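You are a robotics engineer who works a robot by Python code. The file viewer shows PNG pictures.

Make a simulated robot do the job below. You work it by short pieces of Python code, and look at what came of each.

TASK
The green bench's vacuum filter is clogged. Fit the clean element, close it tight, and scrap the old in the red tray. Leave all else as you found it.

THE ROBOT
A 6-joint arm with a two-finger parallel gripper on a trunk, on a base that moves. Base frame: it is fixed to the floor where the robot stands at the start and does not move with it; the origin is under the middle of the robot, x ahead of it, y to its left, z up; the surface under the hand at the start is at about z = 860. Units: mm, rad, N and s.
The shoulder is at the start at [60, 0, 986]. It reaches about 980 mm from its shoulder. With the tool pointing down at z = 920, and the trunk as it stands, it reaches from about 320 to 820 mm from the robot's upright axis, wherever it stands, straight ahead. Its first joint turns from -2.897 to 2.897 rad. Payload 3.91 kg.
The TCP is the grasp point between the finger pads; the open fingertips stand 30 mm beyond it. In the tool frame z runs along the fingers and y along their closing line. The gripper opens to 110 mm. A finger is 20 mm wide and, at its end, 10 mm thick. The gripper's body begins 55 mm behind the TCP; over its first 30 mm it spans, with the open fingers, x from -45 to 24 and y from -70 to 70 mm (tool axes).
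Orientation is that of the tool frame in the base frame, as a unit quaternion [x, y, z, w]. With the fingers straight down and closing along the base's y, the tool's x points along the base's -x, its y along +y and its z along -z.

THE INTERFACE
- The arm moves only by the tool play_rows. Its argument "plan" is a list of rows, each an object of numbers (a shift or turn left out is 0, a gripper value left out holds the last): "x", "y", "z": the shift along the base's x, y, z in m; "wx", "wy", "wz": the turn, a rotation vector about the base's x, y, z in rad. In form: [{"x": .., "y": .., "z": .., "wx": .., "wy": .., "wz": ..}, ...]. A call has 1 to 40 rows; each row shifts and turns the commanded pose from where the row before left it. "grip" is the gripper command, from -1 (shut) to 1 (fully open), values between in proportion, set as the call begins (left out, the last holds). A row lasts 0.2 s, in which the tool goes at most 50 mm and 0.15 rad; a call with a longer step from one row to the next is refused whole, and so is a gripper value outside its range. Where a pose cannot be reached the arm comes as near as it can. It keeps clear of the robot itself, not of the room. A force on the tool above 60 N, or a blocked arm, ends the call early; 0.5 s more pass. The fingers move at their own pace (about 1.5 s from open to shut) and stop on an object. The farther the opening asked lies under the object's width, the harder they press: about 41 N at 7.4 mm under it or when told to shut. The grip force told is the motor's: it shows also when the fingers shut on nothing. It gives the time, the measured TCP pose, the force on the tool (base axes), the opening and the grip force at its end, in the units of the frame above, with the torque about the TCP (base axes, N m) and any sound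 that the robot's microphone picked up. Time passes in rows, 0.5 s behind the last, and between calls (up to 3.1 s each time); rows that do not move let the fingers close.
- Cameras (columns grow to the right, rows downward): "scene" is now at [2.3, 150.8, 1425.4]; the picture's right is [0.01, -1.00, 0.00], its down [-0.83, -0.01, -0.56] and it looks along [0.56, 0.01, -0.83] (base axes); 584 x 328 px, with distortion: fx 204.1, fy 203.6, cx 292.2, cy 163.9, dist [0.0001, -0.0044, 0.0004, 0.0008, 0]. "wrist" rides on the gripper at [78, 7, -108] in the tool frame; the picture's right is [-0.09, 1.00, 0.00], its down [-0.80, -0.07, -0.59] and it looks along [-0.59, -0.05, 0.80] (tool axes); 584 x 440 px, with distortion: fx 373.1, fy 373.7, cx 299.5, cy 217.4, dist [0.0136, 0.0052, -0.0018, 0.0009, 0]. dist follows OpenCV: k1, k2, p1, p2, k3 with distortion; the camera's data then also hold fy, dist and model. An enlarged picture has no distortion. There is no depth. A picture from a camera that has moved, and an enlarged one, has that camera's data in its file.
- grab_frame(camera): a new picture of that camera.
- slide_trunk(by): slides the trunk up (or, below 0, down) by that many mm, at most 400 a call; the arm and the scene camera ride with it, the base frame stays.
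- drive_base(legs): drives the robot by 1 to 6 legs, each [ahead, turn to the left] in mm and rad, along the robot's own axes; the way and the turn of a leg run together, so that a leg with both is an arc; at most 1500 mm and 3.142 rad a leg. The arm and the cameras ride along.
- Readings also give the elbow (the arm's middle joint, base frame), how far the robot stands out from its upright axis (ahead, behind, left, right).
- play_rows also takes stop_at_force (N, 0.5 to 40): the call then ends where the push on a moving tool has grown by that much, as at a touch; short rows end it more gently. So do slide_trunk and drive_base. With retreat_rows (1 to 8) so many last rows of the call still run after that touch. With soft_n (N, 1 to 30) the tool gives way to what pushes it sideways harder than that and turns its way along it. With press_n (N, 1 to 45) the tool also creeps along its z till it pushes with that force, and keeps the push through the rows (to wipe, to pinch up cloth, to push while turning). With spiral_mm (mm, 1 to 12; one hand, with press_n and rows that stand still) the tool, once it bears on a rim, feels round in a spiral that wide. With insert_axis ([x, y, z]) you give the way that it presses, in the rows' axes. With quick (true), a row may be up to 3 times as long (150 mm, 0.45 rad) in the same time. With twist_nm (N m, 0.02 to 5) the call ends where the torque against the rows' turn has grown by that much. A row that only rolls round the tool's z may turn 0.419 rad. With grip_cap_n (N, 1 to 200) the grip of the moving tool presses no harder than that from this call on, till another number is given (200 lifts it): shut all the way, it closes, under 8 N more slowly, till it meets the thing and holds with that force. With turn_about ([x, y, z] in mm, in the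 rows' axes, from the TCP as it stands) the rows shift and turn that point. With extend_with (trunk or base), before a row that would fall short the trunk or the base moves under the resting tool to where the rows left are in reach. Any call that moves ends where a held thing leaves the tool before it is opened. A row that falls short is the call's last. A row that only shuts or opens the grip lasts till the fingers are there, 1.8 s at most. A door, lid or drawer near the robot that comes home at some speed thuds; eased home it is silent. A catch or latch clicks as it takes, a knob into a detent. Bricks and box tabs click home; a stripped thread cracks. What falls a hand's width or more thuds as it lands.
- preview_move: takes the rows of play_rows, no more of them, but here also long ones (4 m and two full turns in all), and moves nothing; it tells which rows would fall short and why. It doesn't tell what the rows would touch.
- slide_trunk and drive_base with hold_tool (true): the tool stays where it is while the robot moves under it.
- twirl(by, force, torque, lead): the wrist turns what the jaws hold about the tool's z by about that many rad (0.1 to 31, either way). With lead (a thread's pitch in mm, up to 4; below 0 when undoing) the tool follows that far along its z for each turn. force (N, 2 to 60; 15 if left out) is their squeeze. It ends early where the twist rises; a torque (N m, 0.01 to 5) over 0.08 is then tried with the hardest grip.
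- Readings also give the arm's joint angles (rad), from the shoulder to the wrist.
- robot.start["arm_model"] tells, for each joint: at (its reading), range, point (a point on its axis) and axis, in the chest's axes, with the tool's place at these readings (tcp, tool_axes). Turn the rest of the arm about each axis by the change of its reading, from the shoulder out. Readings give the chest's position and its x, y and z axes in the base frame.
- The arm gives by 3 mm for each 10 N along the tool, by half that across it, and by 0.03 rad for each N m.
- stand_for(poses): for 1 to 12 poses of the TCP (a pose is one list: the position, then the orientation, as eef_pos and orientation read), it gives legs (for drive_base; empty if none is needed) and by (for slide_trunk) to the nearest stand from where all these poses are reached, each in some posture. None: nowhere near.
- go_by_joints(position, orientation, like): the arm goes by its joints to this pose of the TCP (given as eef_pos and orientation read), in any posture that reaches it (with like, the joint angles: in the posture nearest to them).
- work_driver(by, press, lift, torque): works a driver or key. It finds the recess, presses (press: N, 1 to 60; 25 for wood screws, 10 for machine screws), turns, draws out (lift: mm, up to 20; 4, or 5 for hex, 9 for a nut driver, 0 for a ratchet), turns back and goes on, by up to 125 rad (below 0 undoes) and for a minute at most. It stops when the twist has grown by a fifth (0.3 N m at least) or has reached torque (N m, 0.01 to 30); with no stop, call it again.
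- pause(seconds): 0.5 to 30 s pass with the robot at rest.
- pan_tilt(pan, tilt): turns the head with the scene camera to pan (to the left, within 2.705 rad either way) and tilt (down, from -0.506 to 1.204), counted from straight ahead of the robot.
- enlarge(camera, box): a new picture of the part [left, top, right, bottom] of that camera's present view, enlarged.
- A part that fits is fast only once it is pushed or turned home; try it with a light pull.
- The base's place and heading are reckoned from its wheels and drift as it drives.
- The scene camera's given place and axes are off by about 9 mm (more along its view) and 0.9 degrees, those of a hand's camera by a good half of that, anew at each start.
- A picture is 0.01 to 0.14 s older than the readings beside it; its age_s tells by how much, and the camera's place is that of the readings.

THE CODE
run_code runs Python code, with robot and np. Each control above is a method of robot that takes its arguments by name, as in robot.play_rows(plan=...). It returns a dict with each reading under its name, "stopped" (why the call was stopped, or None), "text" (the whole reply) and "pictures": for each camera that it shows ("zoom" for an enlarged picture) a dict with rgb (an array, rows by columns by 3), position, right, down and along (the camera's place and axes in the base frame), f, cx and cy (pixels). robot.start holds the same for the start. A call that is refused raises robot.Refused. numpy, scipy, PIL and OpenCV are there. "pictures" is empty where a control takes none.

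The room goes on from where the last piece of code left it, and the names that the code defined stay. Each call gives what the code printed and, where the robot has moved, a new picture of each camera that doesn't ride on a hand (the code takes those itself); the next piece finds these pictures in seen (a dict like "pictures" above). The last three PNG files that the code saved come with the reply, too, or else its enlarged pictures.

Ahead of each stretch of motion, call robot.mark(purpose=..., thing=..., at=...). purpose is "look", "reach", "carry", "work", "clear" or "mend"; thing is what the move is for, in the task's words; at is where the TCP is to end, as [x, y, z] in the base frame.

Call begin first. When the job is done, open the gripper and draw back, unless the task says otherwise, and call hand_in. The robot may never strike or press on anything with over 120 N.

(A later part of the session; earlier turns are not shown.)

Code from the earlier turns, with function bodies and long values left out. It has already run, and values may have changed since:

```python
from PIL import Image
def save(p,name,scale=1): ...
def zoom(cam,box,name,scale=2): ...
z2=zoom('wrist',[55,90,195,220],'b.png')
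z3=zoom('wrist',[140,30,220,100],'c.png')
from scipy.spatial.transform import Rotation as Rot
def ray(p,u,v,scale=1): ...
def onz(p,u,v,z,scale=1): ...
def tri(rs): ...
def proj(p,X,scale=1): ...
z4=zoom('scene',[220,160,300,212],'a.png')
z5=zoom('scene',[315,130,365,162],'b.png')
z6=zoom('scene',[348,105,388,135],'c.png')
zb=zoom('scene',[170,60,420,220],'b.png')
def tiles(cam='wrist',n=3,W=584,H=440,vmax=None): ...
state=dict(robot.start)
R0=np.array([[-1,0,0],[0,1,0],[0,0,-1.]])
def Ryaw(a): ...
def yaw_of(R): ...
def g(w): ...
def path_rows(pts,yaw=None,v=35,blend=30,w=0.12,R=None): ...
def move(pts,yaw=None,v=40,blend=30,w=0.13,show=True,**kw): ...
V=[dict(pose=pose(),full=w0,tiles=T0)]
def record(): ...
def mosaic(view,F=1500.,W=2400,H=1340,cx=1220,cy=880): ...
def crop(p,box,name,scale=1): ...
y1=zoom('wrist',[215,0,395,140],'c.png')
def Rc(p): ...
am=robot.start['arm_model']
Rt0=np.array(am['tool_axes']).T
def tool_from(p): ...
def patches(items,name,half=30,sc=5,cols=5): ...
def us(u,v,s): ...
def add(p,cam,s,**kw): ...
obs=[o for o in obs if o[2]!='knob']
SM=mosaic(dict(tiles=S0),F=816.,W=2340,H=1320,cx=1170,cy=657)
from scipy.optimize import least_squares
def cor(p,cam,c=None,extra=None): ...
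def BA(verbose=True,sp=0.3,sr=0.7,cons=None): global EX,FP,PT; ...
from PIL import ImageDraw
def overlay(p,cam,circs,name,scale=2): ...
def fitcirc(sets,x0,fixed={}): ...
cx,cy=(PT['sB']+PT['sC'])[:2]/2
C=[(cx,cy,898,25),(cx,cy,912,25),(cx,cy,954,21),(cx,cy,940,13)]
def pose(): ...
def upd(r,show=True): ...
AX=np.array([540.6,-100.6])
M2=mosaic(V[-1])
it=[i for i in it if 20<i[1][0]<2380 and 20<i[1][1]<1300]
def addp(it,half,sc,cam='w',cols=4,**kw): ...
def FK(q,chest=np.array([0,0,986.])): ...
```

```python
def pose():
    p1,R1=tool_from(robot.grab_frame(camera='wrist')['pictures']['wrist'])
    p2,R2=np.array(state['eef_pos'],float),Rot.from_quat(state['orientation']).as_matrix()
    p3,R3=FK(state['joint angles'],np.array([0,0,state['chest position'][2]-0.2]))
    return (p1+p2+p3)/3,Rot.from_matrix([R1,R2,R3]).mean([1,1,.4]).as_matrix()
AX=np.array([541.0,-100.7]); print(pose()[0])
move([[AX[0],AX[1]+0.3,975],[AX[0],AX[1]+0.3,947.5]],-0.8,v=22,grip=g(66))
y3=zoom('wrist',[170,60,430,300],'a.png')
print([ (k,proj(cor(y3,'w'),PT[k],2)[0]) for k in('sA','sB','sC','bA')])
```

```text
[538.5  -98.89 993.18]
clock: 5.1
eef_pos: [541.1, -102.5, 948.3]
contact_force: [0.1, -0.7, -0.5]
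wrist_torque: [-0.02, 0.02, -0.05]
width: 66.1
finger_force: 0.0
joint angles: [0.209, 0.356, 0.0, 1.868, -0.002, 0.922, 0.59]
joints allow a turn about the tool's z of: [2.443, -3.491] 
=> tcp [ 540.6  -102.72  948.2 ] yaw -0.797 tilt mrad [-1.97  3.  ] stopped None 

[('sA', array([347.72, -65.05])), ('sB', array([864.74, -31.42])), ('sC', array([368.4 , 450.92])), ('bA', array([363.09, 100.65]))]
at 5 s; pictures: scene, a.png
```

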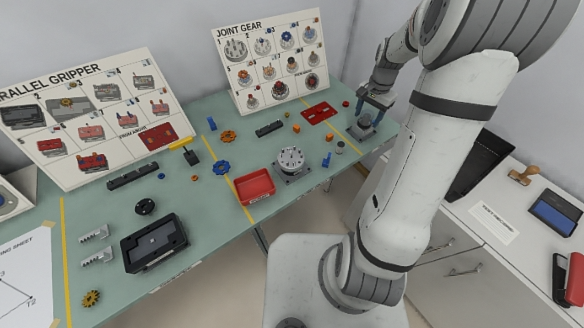

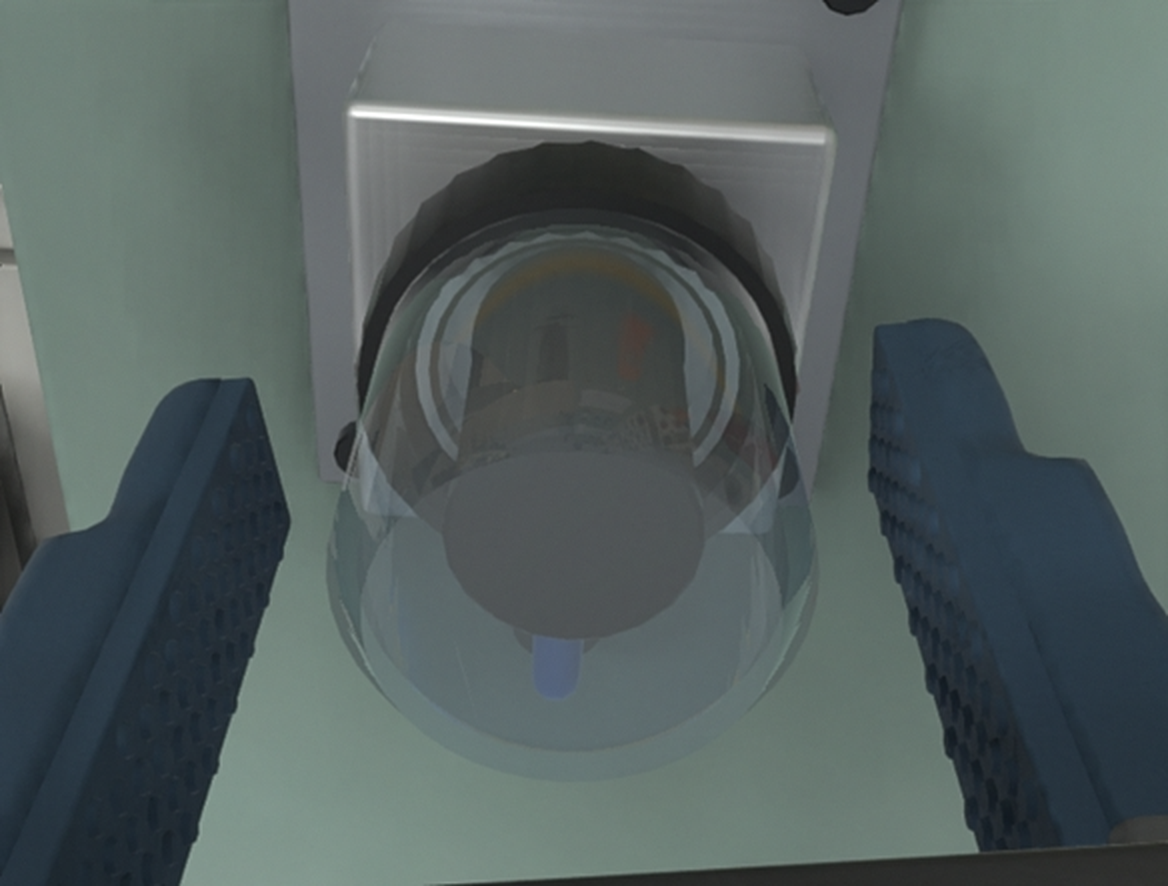

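```python
def locate(p,pts,s=2):
    # true tool position from known marks in one wrist picture
    def res(e): return np.r_[np.concatenate([(proj(cor(p,'w',None,e),PT[k],s)[0]-uv)/s/p['f']*1000/0.7 for k,uv in pts.items()]),e[:3]/1.5,e[3:]/2]
    r=least_squares(res,np.zeros(6)); return tool_from(p)[0]+r.x[:3]+np.cross(r.x[3:]/1000,tool_from(p)[0]-p['position']),r.x,r.cost
print(tool_from(y3)[0]); print(locate(y3,dict(bA=(356,110),bB=(829,134))))
c=fitcirc([(y3,'w',2,[(444,535),(480,606),(570,639),(660,613),(704,545),(570,450)])],[541,-100,940,13],{3:13}); print(c, c[0][:3]-tool_from(y3)[0])
c=fitcirc([(y3,'w',2,[(591,142),(543,143),(498,155),(457,177),(638,150),(681,168),(720,195)])],[541,-100,898,25],{3:25,2:898.8}); print(c, c[0][:3]-tool_from(y3)[0])
```

```text
[ 540.82 -103.52  948.23]
(array([ 540.81, -101.88,  949.24]), array([ 0.01,  1.61,  1.03,  0.55, -0.31, -0.8 ]), np.float64(1.1951511570913904))
(array([ 544.97, -107.85,  932.82,   13.  ]), 0.8775905543081244) [  4.16  -4.33 -15.41]
(array([ 540.72, -102.6 ,  898.8 ,   25.  ]), 0.08187874924983518) [ -0.09   0.91 -49.43]
at 5 s; pictures: none, as the robot has not moved
```

```python
robot.mark(purpose='reach',thing='vacuum filter bowl',at=[541,-100.7,948])
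r=upd(robot.play_rows(plan=[dict(y=0.0006,z=-0.0005),dict(y=0.0006,z=-0.0005),{},{},{}],grip=-1))
y4=zoom('wrist',[170,60,430,300],'a.png')
```

```text
clock: 6.7
eef_pos: [540.8, -99.9, 948.2]
contact_force: [0.3, -3.7, 1.0]
mean force: [-0.29, -2.88, 0.58]
wrist_torque: [0.01, -0.01, 0.01]
width: 45.6
finger_force: 40.9
joint angles: [0.206, 0.356, 0.0, 1.868, -0.003, 0.92, 0.595]
joints allow a turn about the tool's z of: [2.269, -3.491] 
=> tcp [ 540.88 -100.98  947.93] yaw -0.798 tilt mrad [-3.44  2.87] stopped None
at 7 s; pictures: scene, a.png
```

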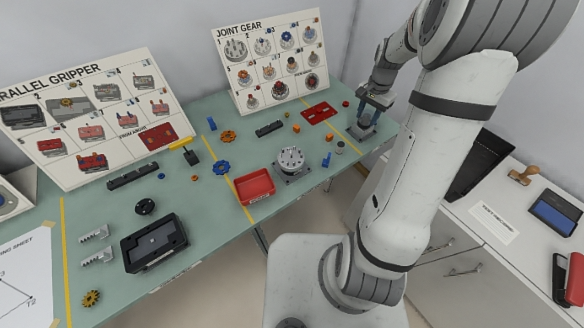

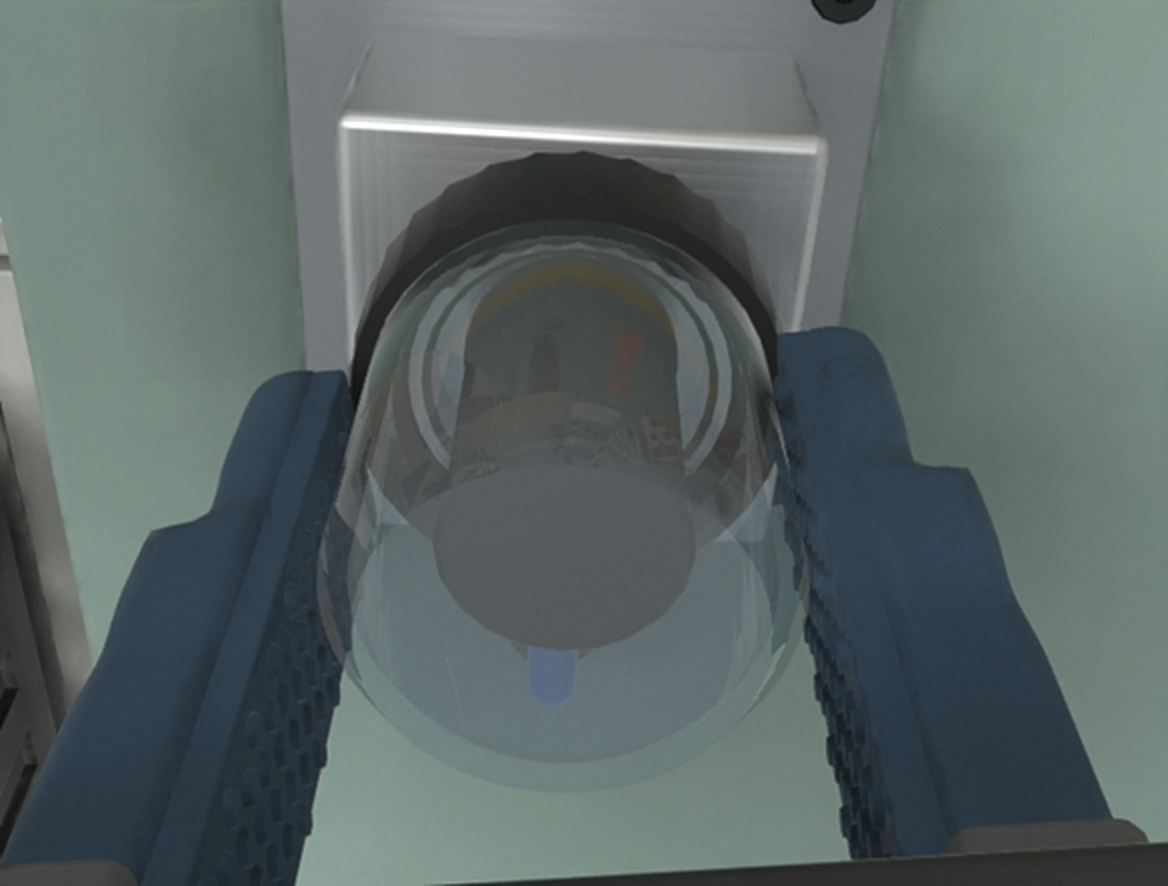

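```python
robot.mark(purpose='work',thing='vacuum filter bowl',at=[541,-100.7,950])
r=upd(robot.play_rows(plan=[dict(wz=a,z=a/6.283*0.002) for a in [0.04,0.06,0.08,0.1,0.12,0.14,0.14,0.14]],twist_nm=2.0))
y5=zoom('wrist',[170,60,430,300],'a.png')
```

```text
clock: 8.7
eef_pos: [540.8, -99.9, 948.4]
contact_force: [-2.4, -2.6, 5.6]
wrist_torque: [-0.17, 0.07, -0.04]
width: 45.6
finger_force: 39.9
joint angles: [0.206, 0.358, 0.0, 1.868, -0.003, 0.92, -0.222]
joints allow a turn about the tool's z of: [3.142, -2.793] 
=> tcp [ 540.54 -100.65  947.92] yaw 0.018 tilt mrad [-2.44  2.37] stopped None
at 9 s; pictures: scene, a.png
```

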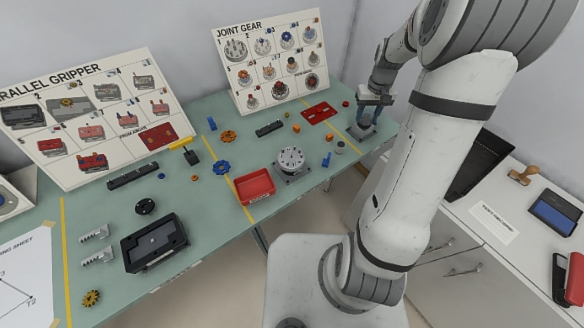

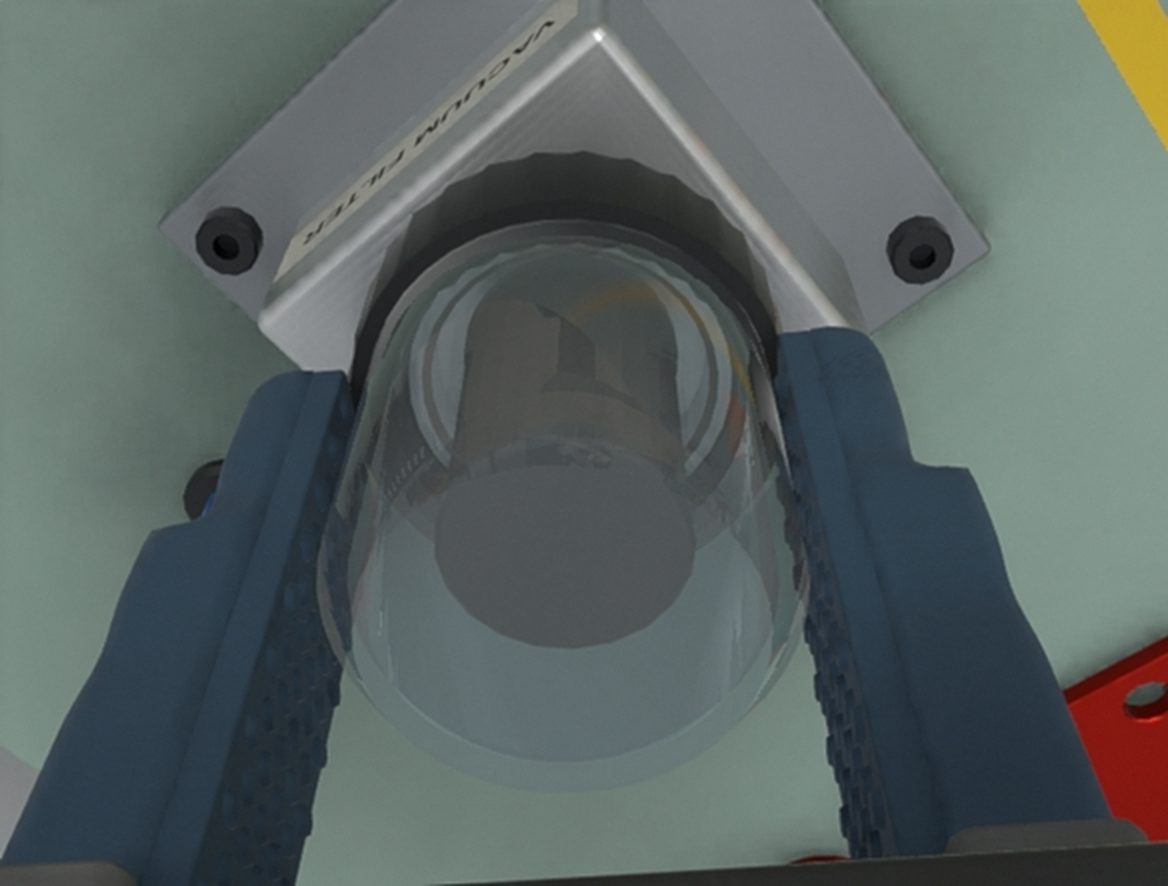

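```python
robot.mark(purpose='work',thing='vacuum filter bowl',at=[541,-100.7,955])
r=upd(robot.twirl(by=-20,force=25,torque=1.0,lead=-3))
y6=zoom('wrist',[170,60,430,300],'a.png')
z7=zoom('scene',[335,100,405,148],'b.png')
```

```text
clock: 48.7
eef_pos: [541.8, -101.4, 962.1]
contact_force: [0.2, -0.6, -0.5]
wrist_torque: [0.0, -0.01, 0.02]
width: 45.5
finger_force: 24.1
joint angles: [0.204, 0.332, 0.0, 1.859, -0.007, 0.937, -2.658]
fingers rolled: -18.151
strokes: 7
stopped: it has come off its thread and is still held 
=> tcp [ 541.51 -101.29  962.18] yaw 2.459 tilt mrad [ -7.5  -11.32] stopped it has come off its thread and is still held
at 49 s; pictures: scene, a.png, b.png
```

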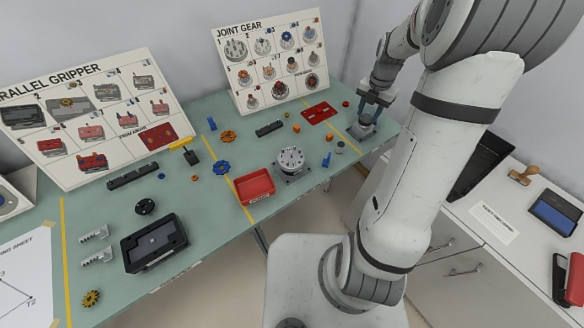

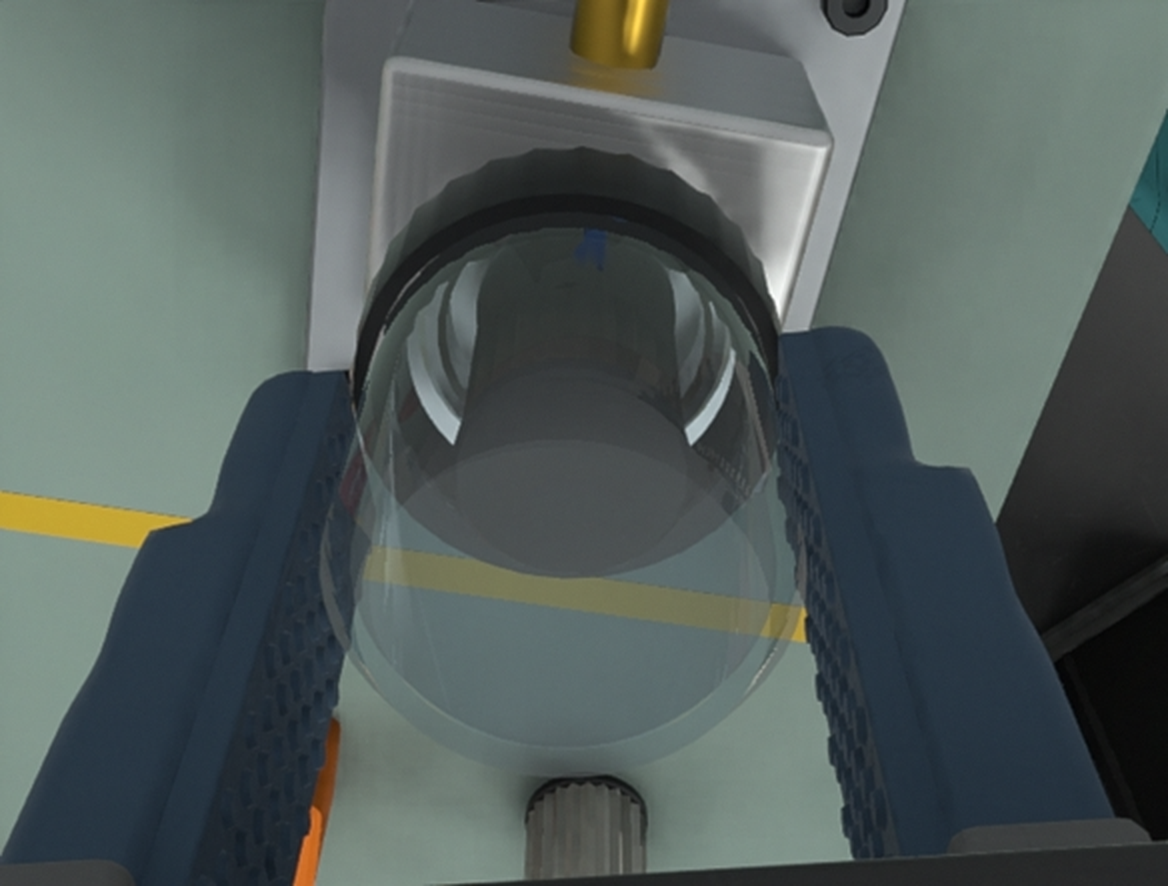

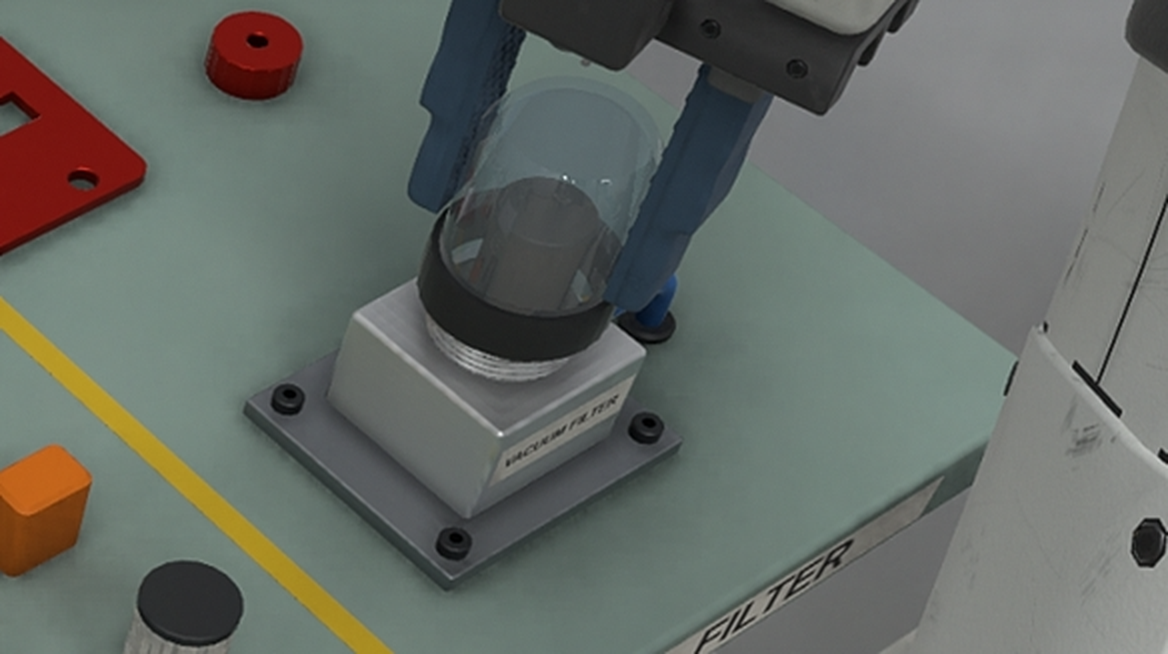

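```python
BW=np.array([625.,-72.])
robot.mark(purpose='carry',thing='vacuum filter bowl',at=[625,-72,911])
rows=path_rows([[*AX,1014],[*BW,1014],[*BW,920]],1.2,v=32,blend=20,w=0.14); print(len(rows))
r=upd(robot.play_rows(plan=rows))
if not r['stopped']:
    r=upd(robot.play_rows(plan=[dict(z=-0.003)]*2+[dict(z=-0.0012)]*8,stop_at_force=3))
f=robot.grab_frame(camera='wrist')['pictures']['wrist']; save(f,'a.png',2)
z8=zoom('scene',[325,92,395,140],'b.png')
```

```text
14
clock: 51.9
eef_pos: [624.5, -71.9, 919.1]
contact_force: [0.7, 0.5, -0.4]
wrist_torque: [-0.03, -0.01, -0.01]
width: 45.7
finger_force: 40.0
joint angles: [0.127, 0.56, 0.0, 1.62, 0.002, 0.963, -1.33]
joints allow a turn about the tool's z of: [4.189, -1.571] 
=> tcp [624.6  -71.97 918.86] yaw 1.202 tilt mrad [0.93 0.92] stopped None 

clock: 53.7
eef_pos: [624.3, -70.3, 909.6]
contact_force: [-0.4, 0.0, 0.2]
wrist_torque: [0.0, -0.01, -0.03]
width: 45.7
finger_force: 39.7
joint angles: [0.124, 0.571, 0.0, 1.628, 0.0, 0.944, -1.328]
joints allow a turn about the tool's z of: [4.189, -1.571]
stopped in row 7: the force on the tool changed by as much as was asked; the commanded pose now lies on the row's line, as far along as the tool got 
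=> tcp [624.54 -70.57 909.71] yaw 1.203 tilt mrad [-0.74 -0.18] stopped stopped in row 7: the force on the tool changed by as much as was asked; the commanded pose now lies on the row's line, as far along as the tool got
at 54 s; pictures: scene, a.png, b.png
```

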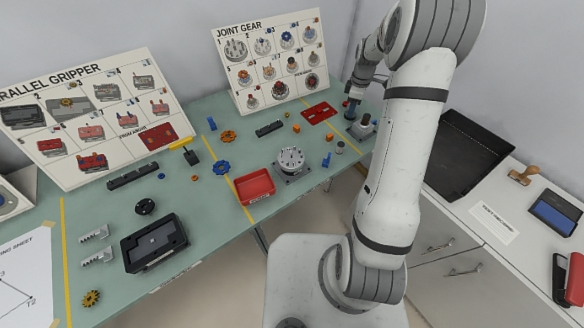

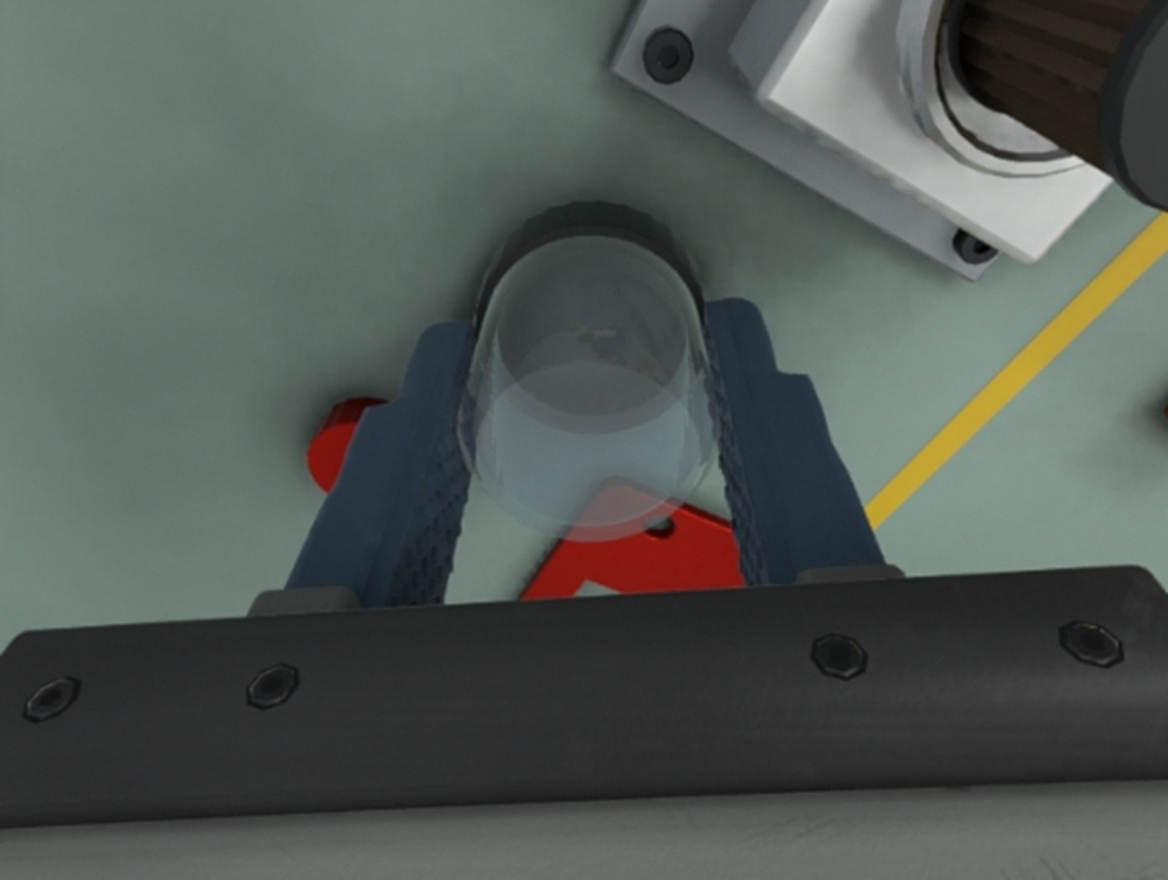

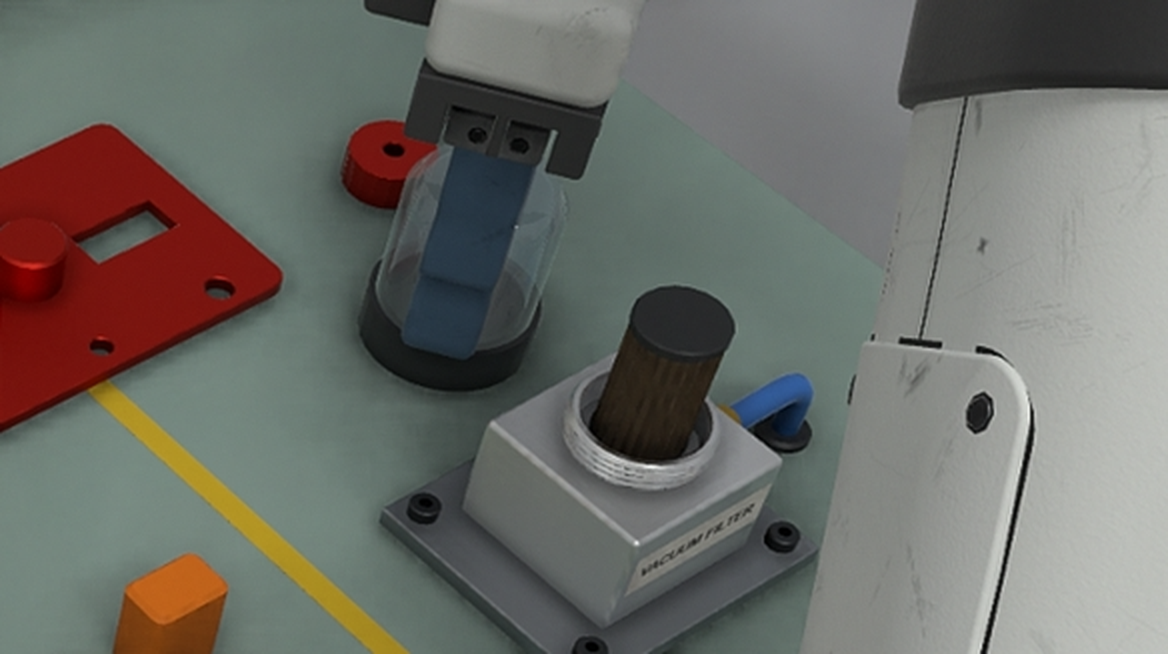

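```python
y7=robot.enlarge(camera='wrist',box=[170,60,430,300])['pictures']['zoom']; BOWL_POSE=pose()
robot.mark(purpose='clear',thing='vacuum filter bowl',at=[624.5,-70.6,960])
r=upd(robot.play_rows(plan=[{}],grip=g(62)))
y8=robot.enlarge(camera='wrist',box=[170,60,430,300])['pictures']['zoom']
robot.mark(purpose='reach',thing='old filter element',at=[541,-100.7,946])
move([[624.5,-70.6,985],[*AX,985]],0.0,v=32,blend=28,w=0.145)
f=record(); M3=mosaic(V[-1]); save(M3,'a.png',0.6)
it=[(M3,proj(cor(M3,'w'),PT[k])[0],k) for k in PT]; it=[i for i in it if 20<i[1][0]<2380 and 20<i[1][1]<1300]
patches(it,'b.png',half=40,sc=4,cols=4)
y9=zoom('wrist',[230,70,370,200],'c.png')
```

```text
clock: 54.4
eef_pos: [624.0, -69.1, 909.9]
contact_force: [0.4, 0.5, -0.6]
mean force: [0.17, 0.23, 0.14]
wrist_torque: [0.04, 0.0, -0.05]
width: 62.6
finger_force: 0.1
joint angles: [0.124, 0.569, 0.0, 1.634, 0.0, 0.942, -1.328]
joints allow a turn about the tool's z of: [4.189, -1.571] 
=> tcp [623.52 -70.16 909.88] yaw 1.203 tilt mrad [-1.13  0.68] stopped None 

clock: 57.5
eef_pos: [540.9, -100.4, 983.5]
contact_force: [-0.1, -0.2, 0.8]
wrist_torque: [-0.01, 0.01, 0.0]
width: 62.6
finger_force: 0.0
joint angles: [0.208, 0.309, 0.0, 1.827, 0.002, 1.004, -0.202]
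joints allow a turn about the tool's z of: [3.142, -2.793] 
=> tcp [ 540.35 -101.15  983.93] yaw -0.006 tilt mrad [-0.4  -3.57] stopped None
at 57 s; pictures: scene, a.png, b.png, c.png
```

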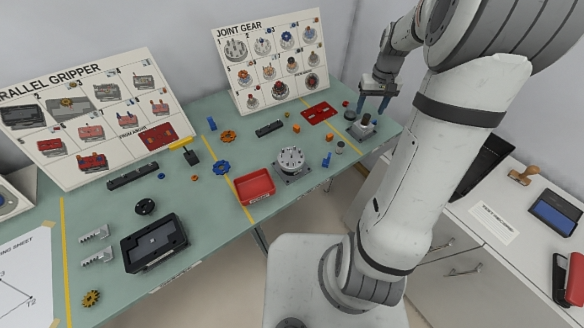

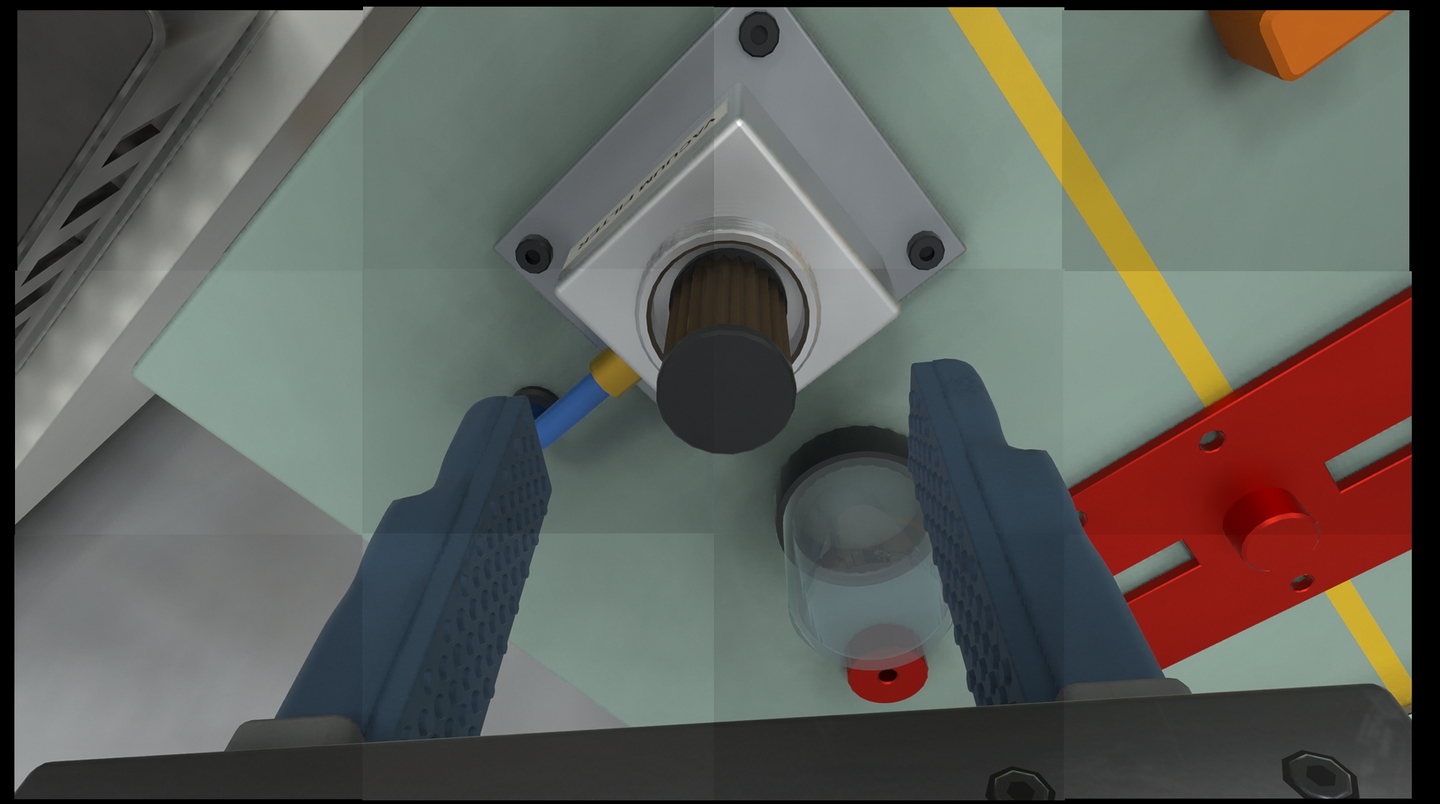

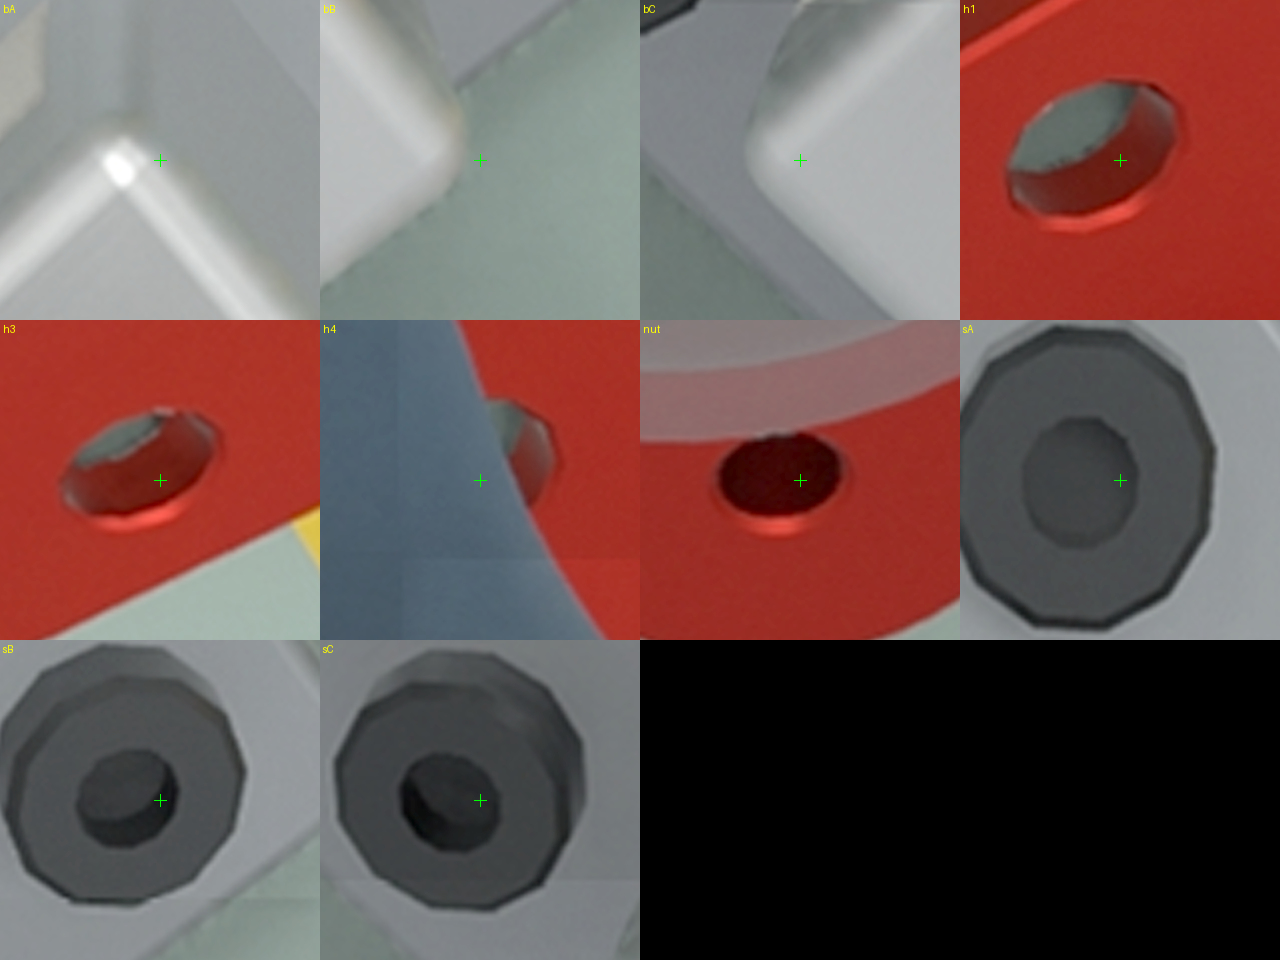

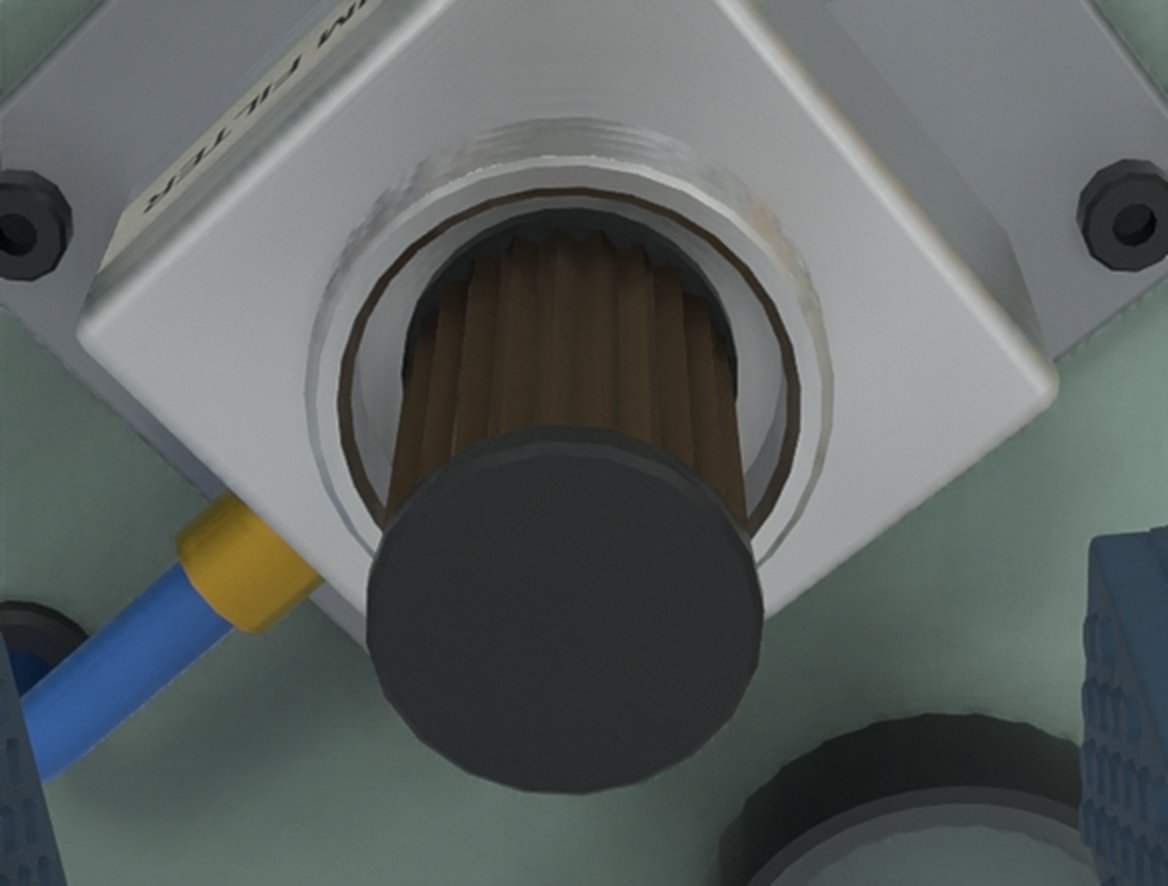

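```python
addp(it,40,4,bA=(121,162),h1=(1093,152),h3=(140,467),nut=(779,479),sA=(1080,483),sB=(128,798),sC=(450,803))
add(y5,'w',2,sC=(226,245),sB=(922,256),bA=(598,35))
BA(sp=0.9,sr=1.5,cons=lambda P,c:[(P['sA'][2]-868.5)/1.0])
def true_tool(p):
    k=('w',)+tuple(np.round(p['position'],1))+tuple(np.round(p['along'],3)); e=EX[k]; t=tool_from(p)[0]
    return t+e[:3]+np.cross(e[3:]/1000,t-p['position'])
print('now',true_tool(M3),'while gripping bowl',true_tool(y5))
def fixed(p,cam='w'):
    k=(cam,)+tuple(np.round(p['position'],1))+tuple(np.round(p['along'],3)); return cor(p,cam,np.zeros(6),EX[k])
print('old top',fitcirc([(fixed(y9),'w',2,[(367,615),(385,695),(462,770),(560,794),(660,771),(735,700),(763,615),(565,442)]),(z6,'s',2,[(483,222),(505,186),(555,172),(615,188),(650,235)])],[540,-100,940,13]))
print('neck',fitcirc([(fixed(y9),'w',2,[(338,400),(380,295),(470,210),(570,187),(700,230),(785,335),(800,420),(770,510)]),(z8,'s',2,[(577,415),(600,449),(645,463),(690,452),(712,425)])],[540,-100,908,18]))
zold=robot.enlarge(camera='scene',box=[348,105,388,135])['pictures']['zoom']; save(zold,'a.png',2)
print('blue',onz(cor(z5,'s'),380,460,900,2),onz(cor(zb,'s'),706,438,860,2))
print('tray',[onz(cor(z4,'s'),*c,890,2) for c in [(250,250),(660,90),(785,355),(345,535)]])
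print('gear top',onz(cor(zb,'s'),568,398,915,2))
```

```text
fing [-0.02 -2.12]
cost 18.320649479555808 w [ 3.05 -3.07  2.08 -4.23 -8.59  0.69] [0.43 0.51 1.02 2.7  2.44 1.49] 
s [ -0.14  -0.49  -8.92  -4.95  -2.39 -10.3 ] [3.45 3.3  2.68 4.16 4.22 2.91] fp [ 9.63  0.78 29.98]
s [   2.3  150.8 1425.4] [-0.08  0.    0.13 -0.09  0.11  0.22]
w [ 359.4  111.3 1252.1] [-0.08 -0.43  0.27 -0.82 -0.26 -0.27]
w [ 462.1  -95.  1092. ] [-0.04  0.54 -0.04  1.02  0.1  -0.97]
w [ 462.8  -95.8 1055.2] [ 0.21  0.26  0.97  0.05 -1.07 -0.69]
w [ 469.3  -97.7 1168.2] [ 0.14 -0.33  0.48 -0.5   0.04  1.02]
w [ 473.5  -55.6 1102.1] [-0.15 -0.05 -1.93 -0.08  0.87  0.46]
bA [503.79 -95.26 897.98] [0.68 0.49 0.89]
bB [546.84 -63.83 897.98] [0.73 0.52 0.9 ]
bC [ 534.8  -138.63  897.94] [0.72 0.59 0.9 ]
h1 [611.29  32.45 863.5 ] [0.86 0.63 1.04]
h2 [643.83 110.18 863.5 ] [1.   0.81 1.06]
h3 [669.65  73.23 863.51] [1.04 0.75 1.06]
h4 [636.99  -4.39 863.48] [0.93 0.62 1.05]
nut [692.9  -61.88 870.2 ] [1.11 0.66 1.14]
sA [493.13 -89.82 868.66] [0.71 0.52 0.85]
sB [545.22 -52.38 868.64] [0.74 0.52 0.87]
sC [ 536.4  -150.09  868.67] [0.74 0.63 0.87]
ynut [617.39 182.3  875.21] [1.96 1.02 2.49]
axis from screws [ 540.81 -101.23  868.66] block [ 540.82 -101.23  897.96]
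now [ 540.01 -101.48  984.25] while gripping bowl [ 540.64 -100.93  948.13]
old top (array([ 540.8 , -101.24,  940.8 ,   12.94]), 0.6052112999638144)
neck (array([ 541.7 , -101.2 ,  906.39,   17.45]), 1.078892051953673)
blue [406.92  32.93 900.  ] [375.94  47.17 860.  ]
tray [array([302.53, 334.3 , 890.  ]), array([351.05, 239.2 , 890.  ]), array([276.95, 202.77, 890.  ]), array([229.28, 299.39, 890.  ])]
gear top [374.16 160.97 915.  ]
at 57 s; pictures: a.png
```

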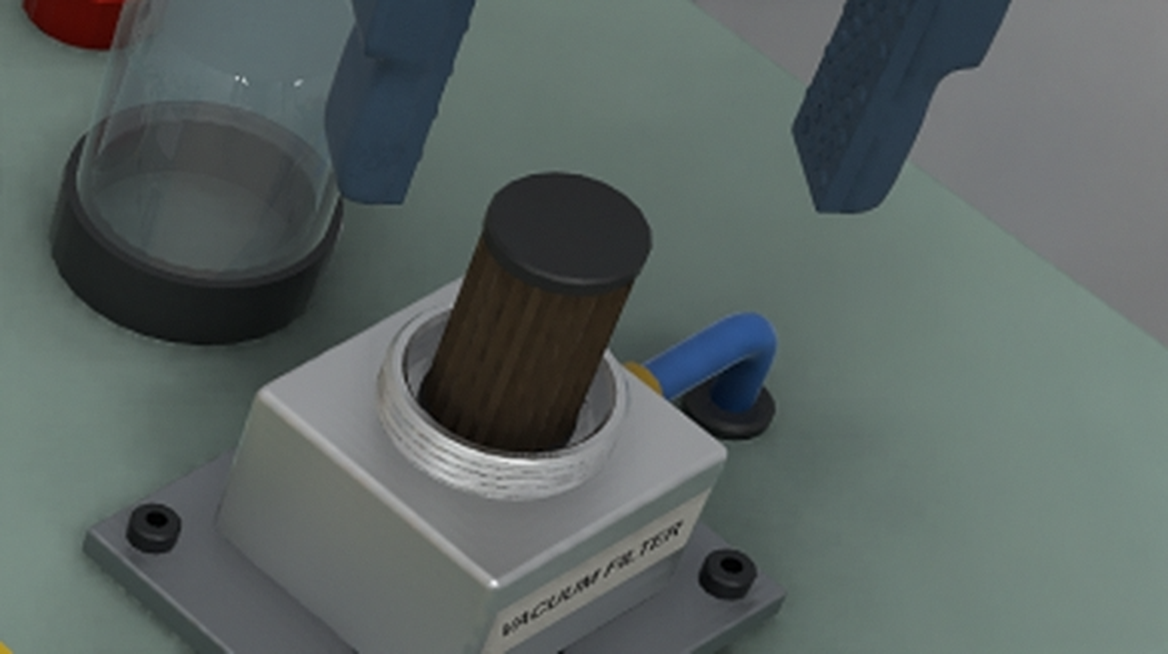

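```python
AX=np.array([540.8,-101.15])
robot.mark(purpose='reach',thing='old filter element',at=[540.8,-101.2,946])
move([[*AX,946]],0.0,v=18,grip=g(40))
r=upd(robot.play_rows(plan=[{},{}],grip=-1,grip_cap_n=28))
OLD_POSE=pose()
y10=zoom('wrist',[170,60,430,300],'a.png')
print(locate(y10,{k:proj(cor(y10,'w'),PT[k],2)[0] for k in('sB','sC')})[0])
```

```text
clock: 58.7
eef_pos: [541.5, -102.5, 947.0]
contact_force: [0.9, 0.0, 0.6]
wrist_torque: [0.03, 0.01, 0.03]
width: 40.4
finger_force: 0.1
joint angles: [0.211, 0.358, 0.0, 1.869, 0.0, 0.913, -0.213]
joints allow a turn about the tool's z of: [3.142, -2.793] 
=> tcp [ 541.61 -102.8   946.33] yaw 0.002 tilt mrad [-2.56 -0.73] stopped None 

clock: 60.2
eef_pos: [541.7, -101.7, 946.7]
contact_force: [-1.1, 4.7, 0.5]
mean force: [-0.31, 3.58, -0.18]
wrist_torque: [0.0, -0.02, 0.08]
width: 24.5
finger_force: 24.0
joint angles: [0.208, 0.36, 0.0, 1.868, 0.002, 0.915, -0.211]
joints allow a turn about the tool's z of: [3.142, -2.793] 
=> tcp [ 541.89 -101.33  946.3 ] yaw 0.003 tilt mrad [-1.87  1.12] stopped None 

[ 542.59 -101.    946.59]
at 60 s; pictures: scene, a.png
```

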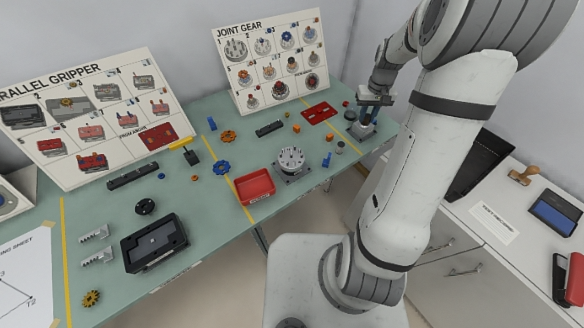

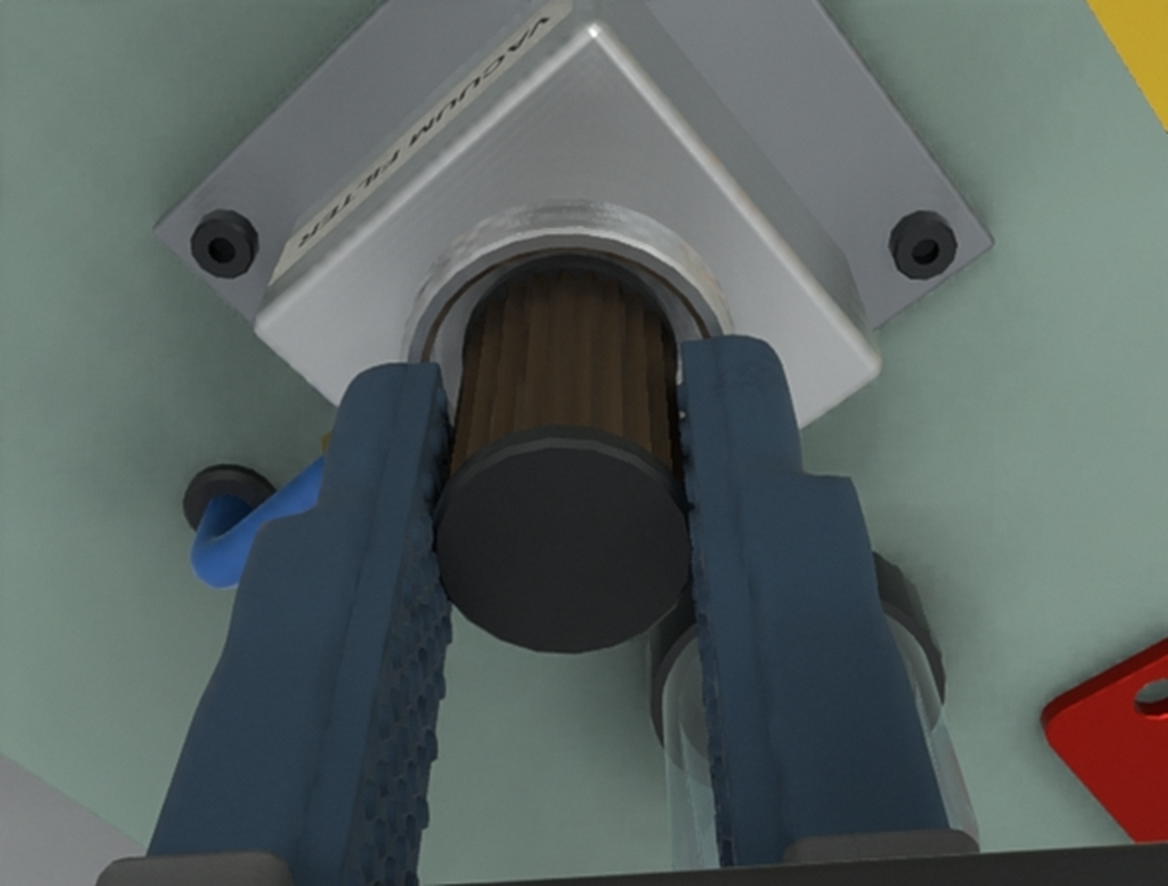

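```python
print(locate(y10,dict(sC=(221,248),sB=(926,250),bA=(594,30))))
robot.mark(purpose='work',thing='old filter element',at=[541,-101.2,985])
r=upd(robot.play_rows(plan=[dict(z=0.002,y=0.0005),dict(z=0.003),dict(z=0.004)]+[dict(z=0.005)]*6,stop_at_force=28))
y11=zoom('wrist',[170,60,430,300],'a.png')
z9=zoom('scene',[340,95,400,140],'b.png')
```

```text
(array([ 541.62, -101.15,  946.06]), array([-1.08, -0.26, -0.6 ,  0.37, -0.98,  0.85]), np.float64(1.5151779615458805))
clock: 62.4
eef_pos: [541.7, -102.0, 985.6]
contact_force: [-0.2, 0.5, -0.6]
wrist_torque: [0.0, 0.0, -0.01]
width: 24.5
finger_force: 24.4
joint angles: [0.206, 0.312, 0.0, 1.815, 0.0, 1.014, -0.209]
joints allow a turn about the tool's z of: [3.142, -2.793]
heard: pop 
=> tcp [ 542.16 -101.66  985.9 ] yaw 0.003 tilt mrad [-1.81  1.44] stopped None
at 62 s; pictures: scene, a.png, b.png
```

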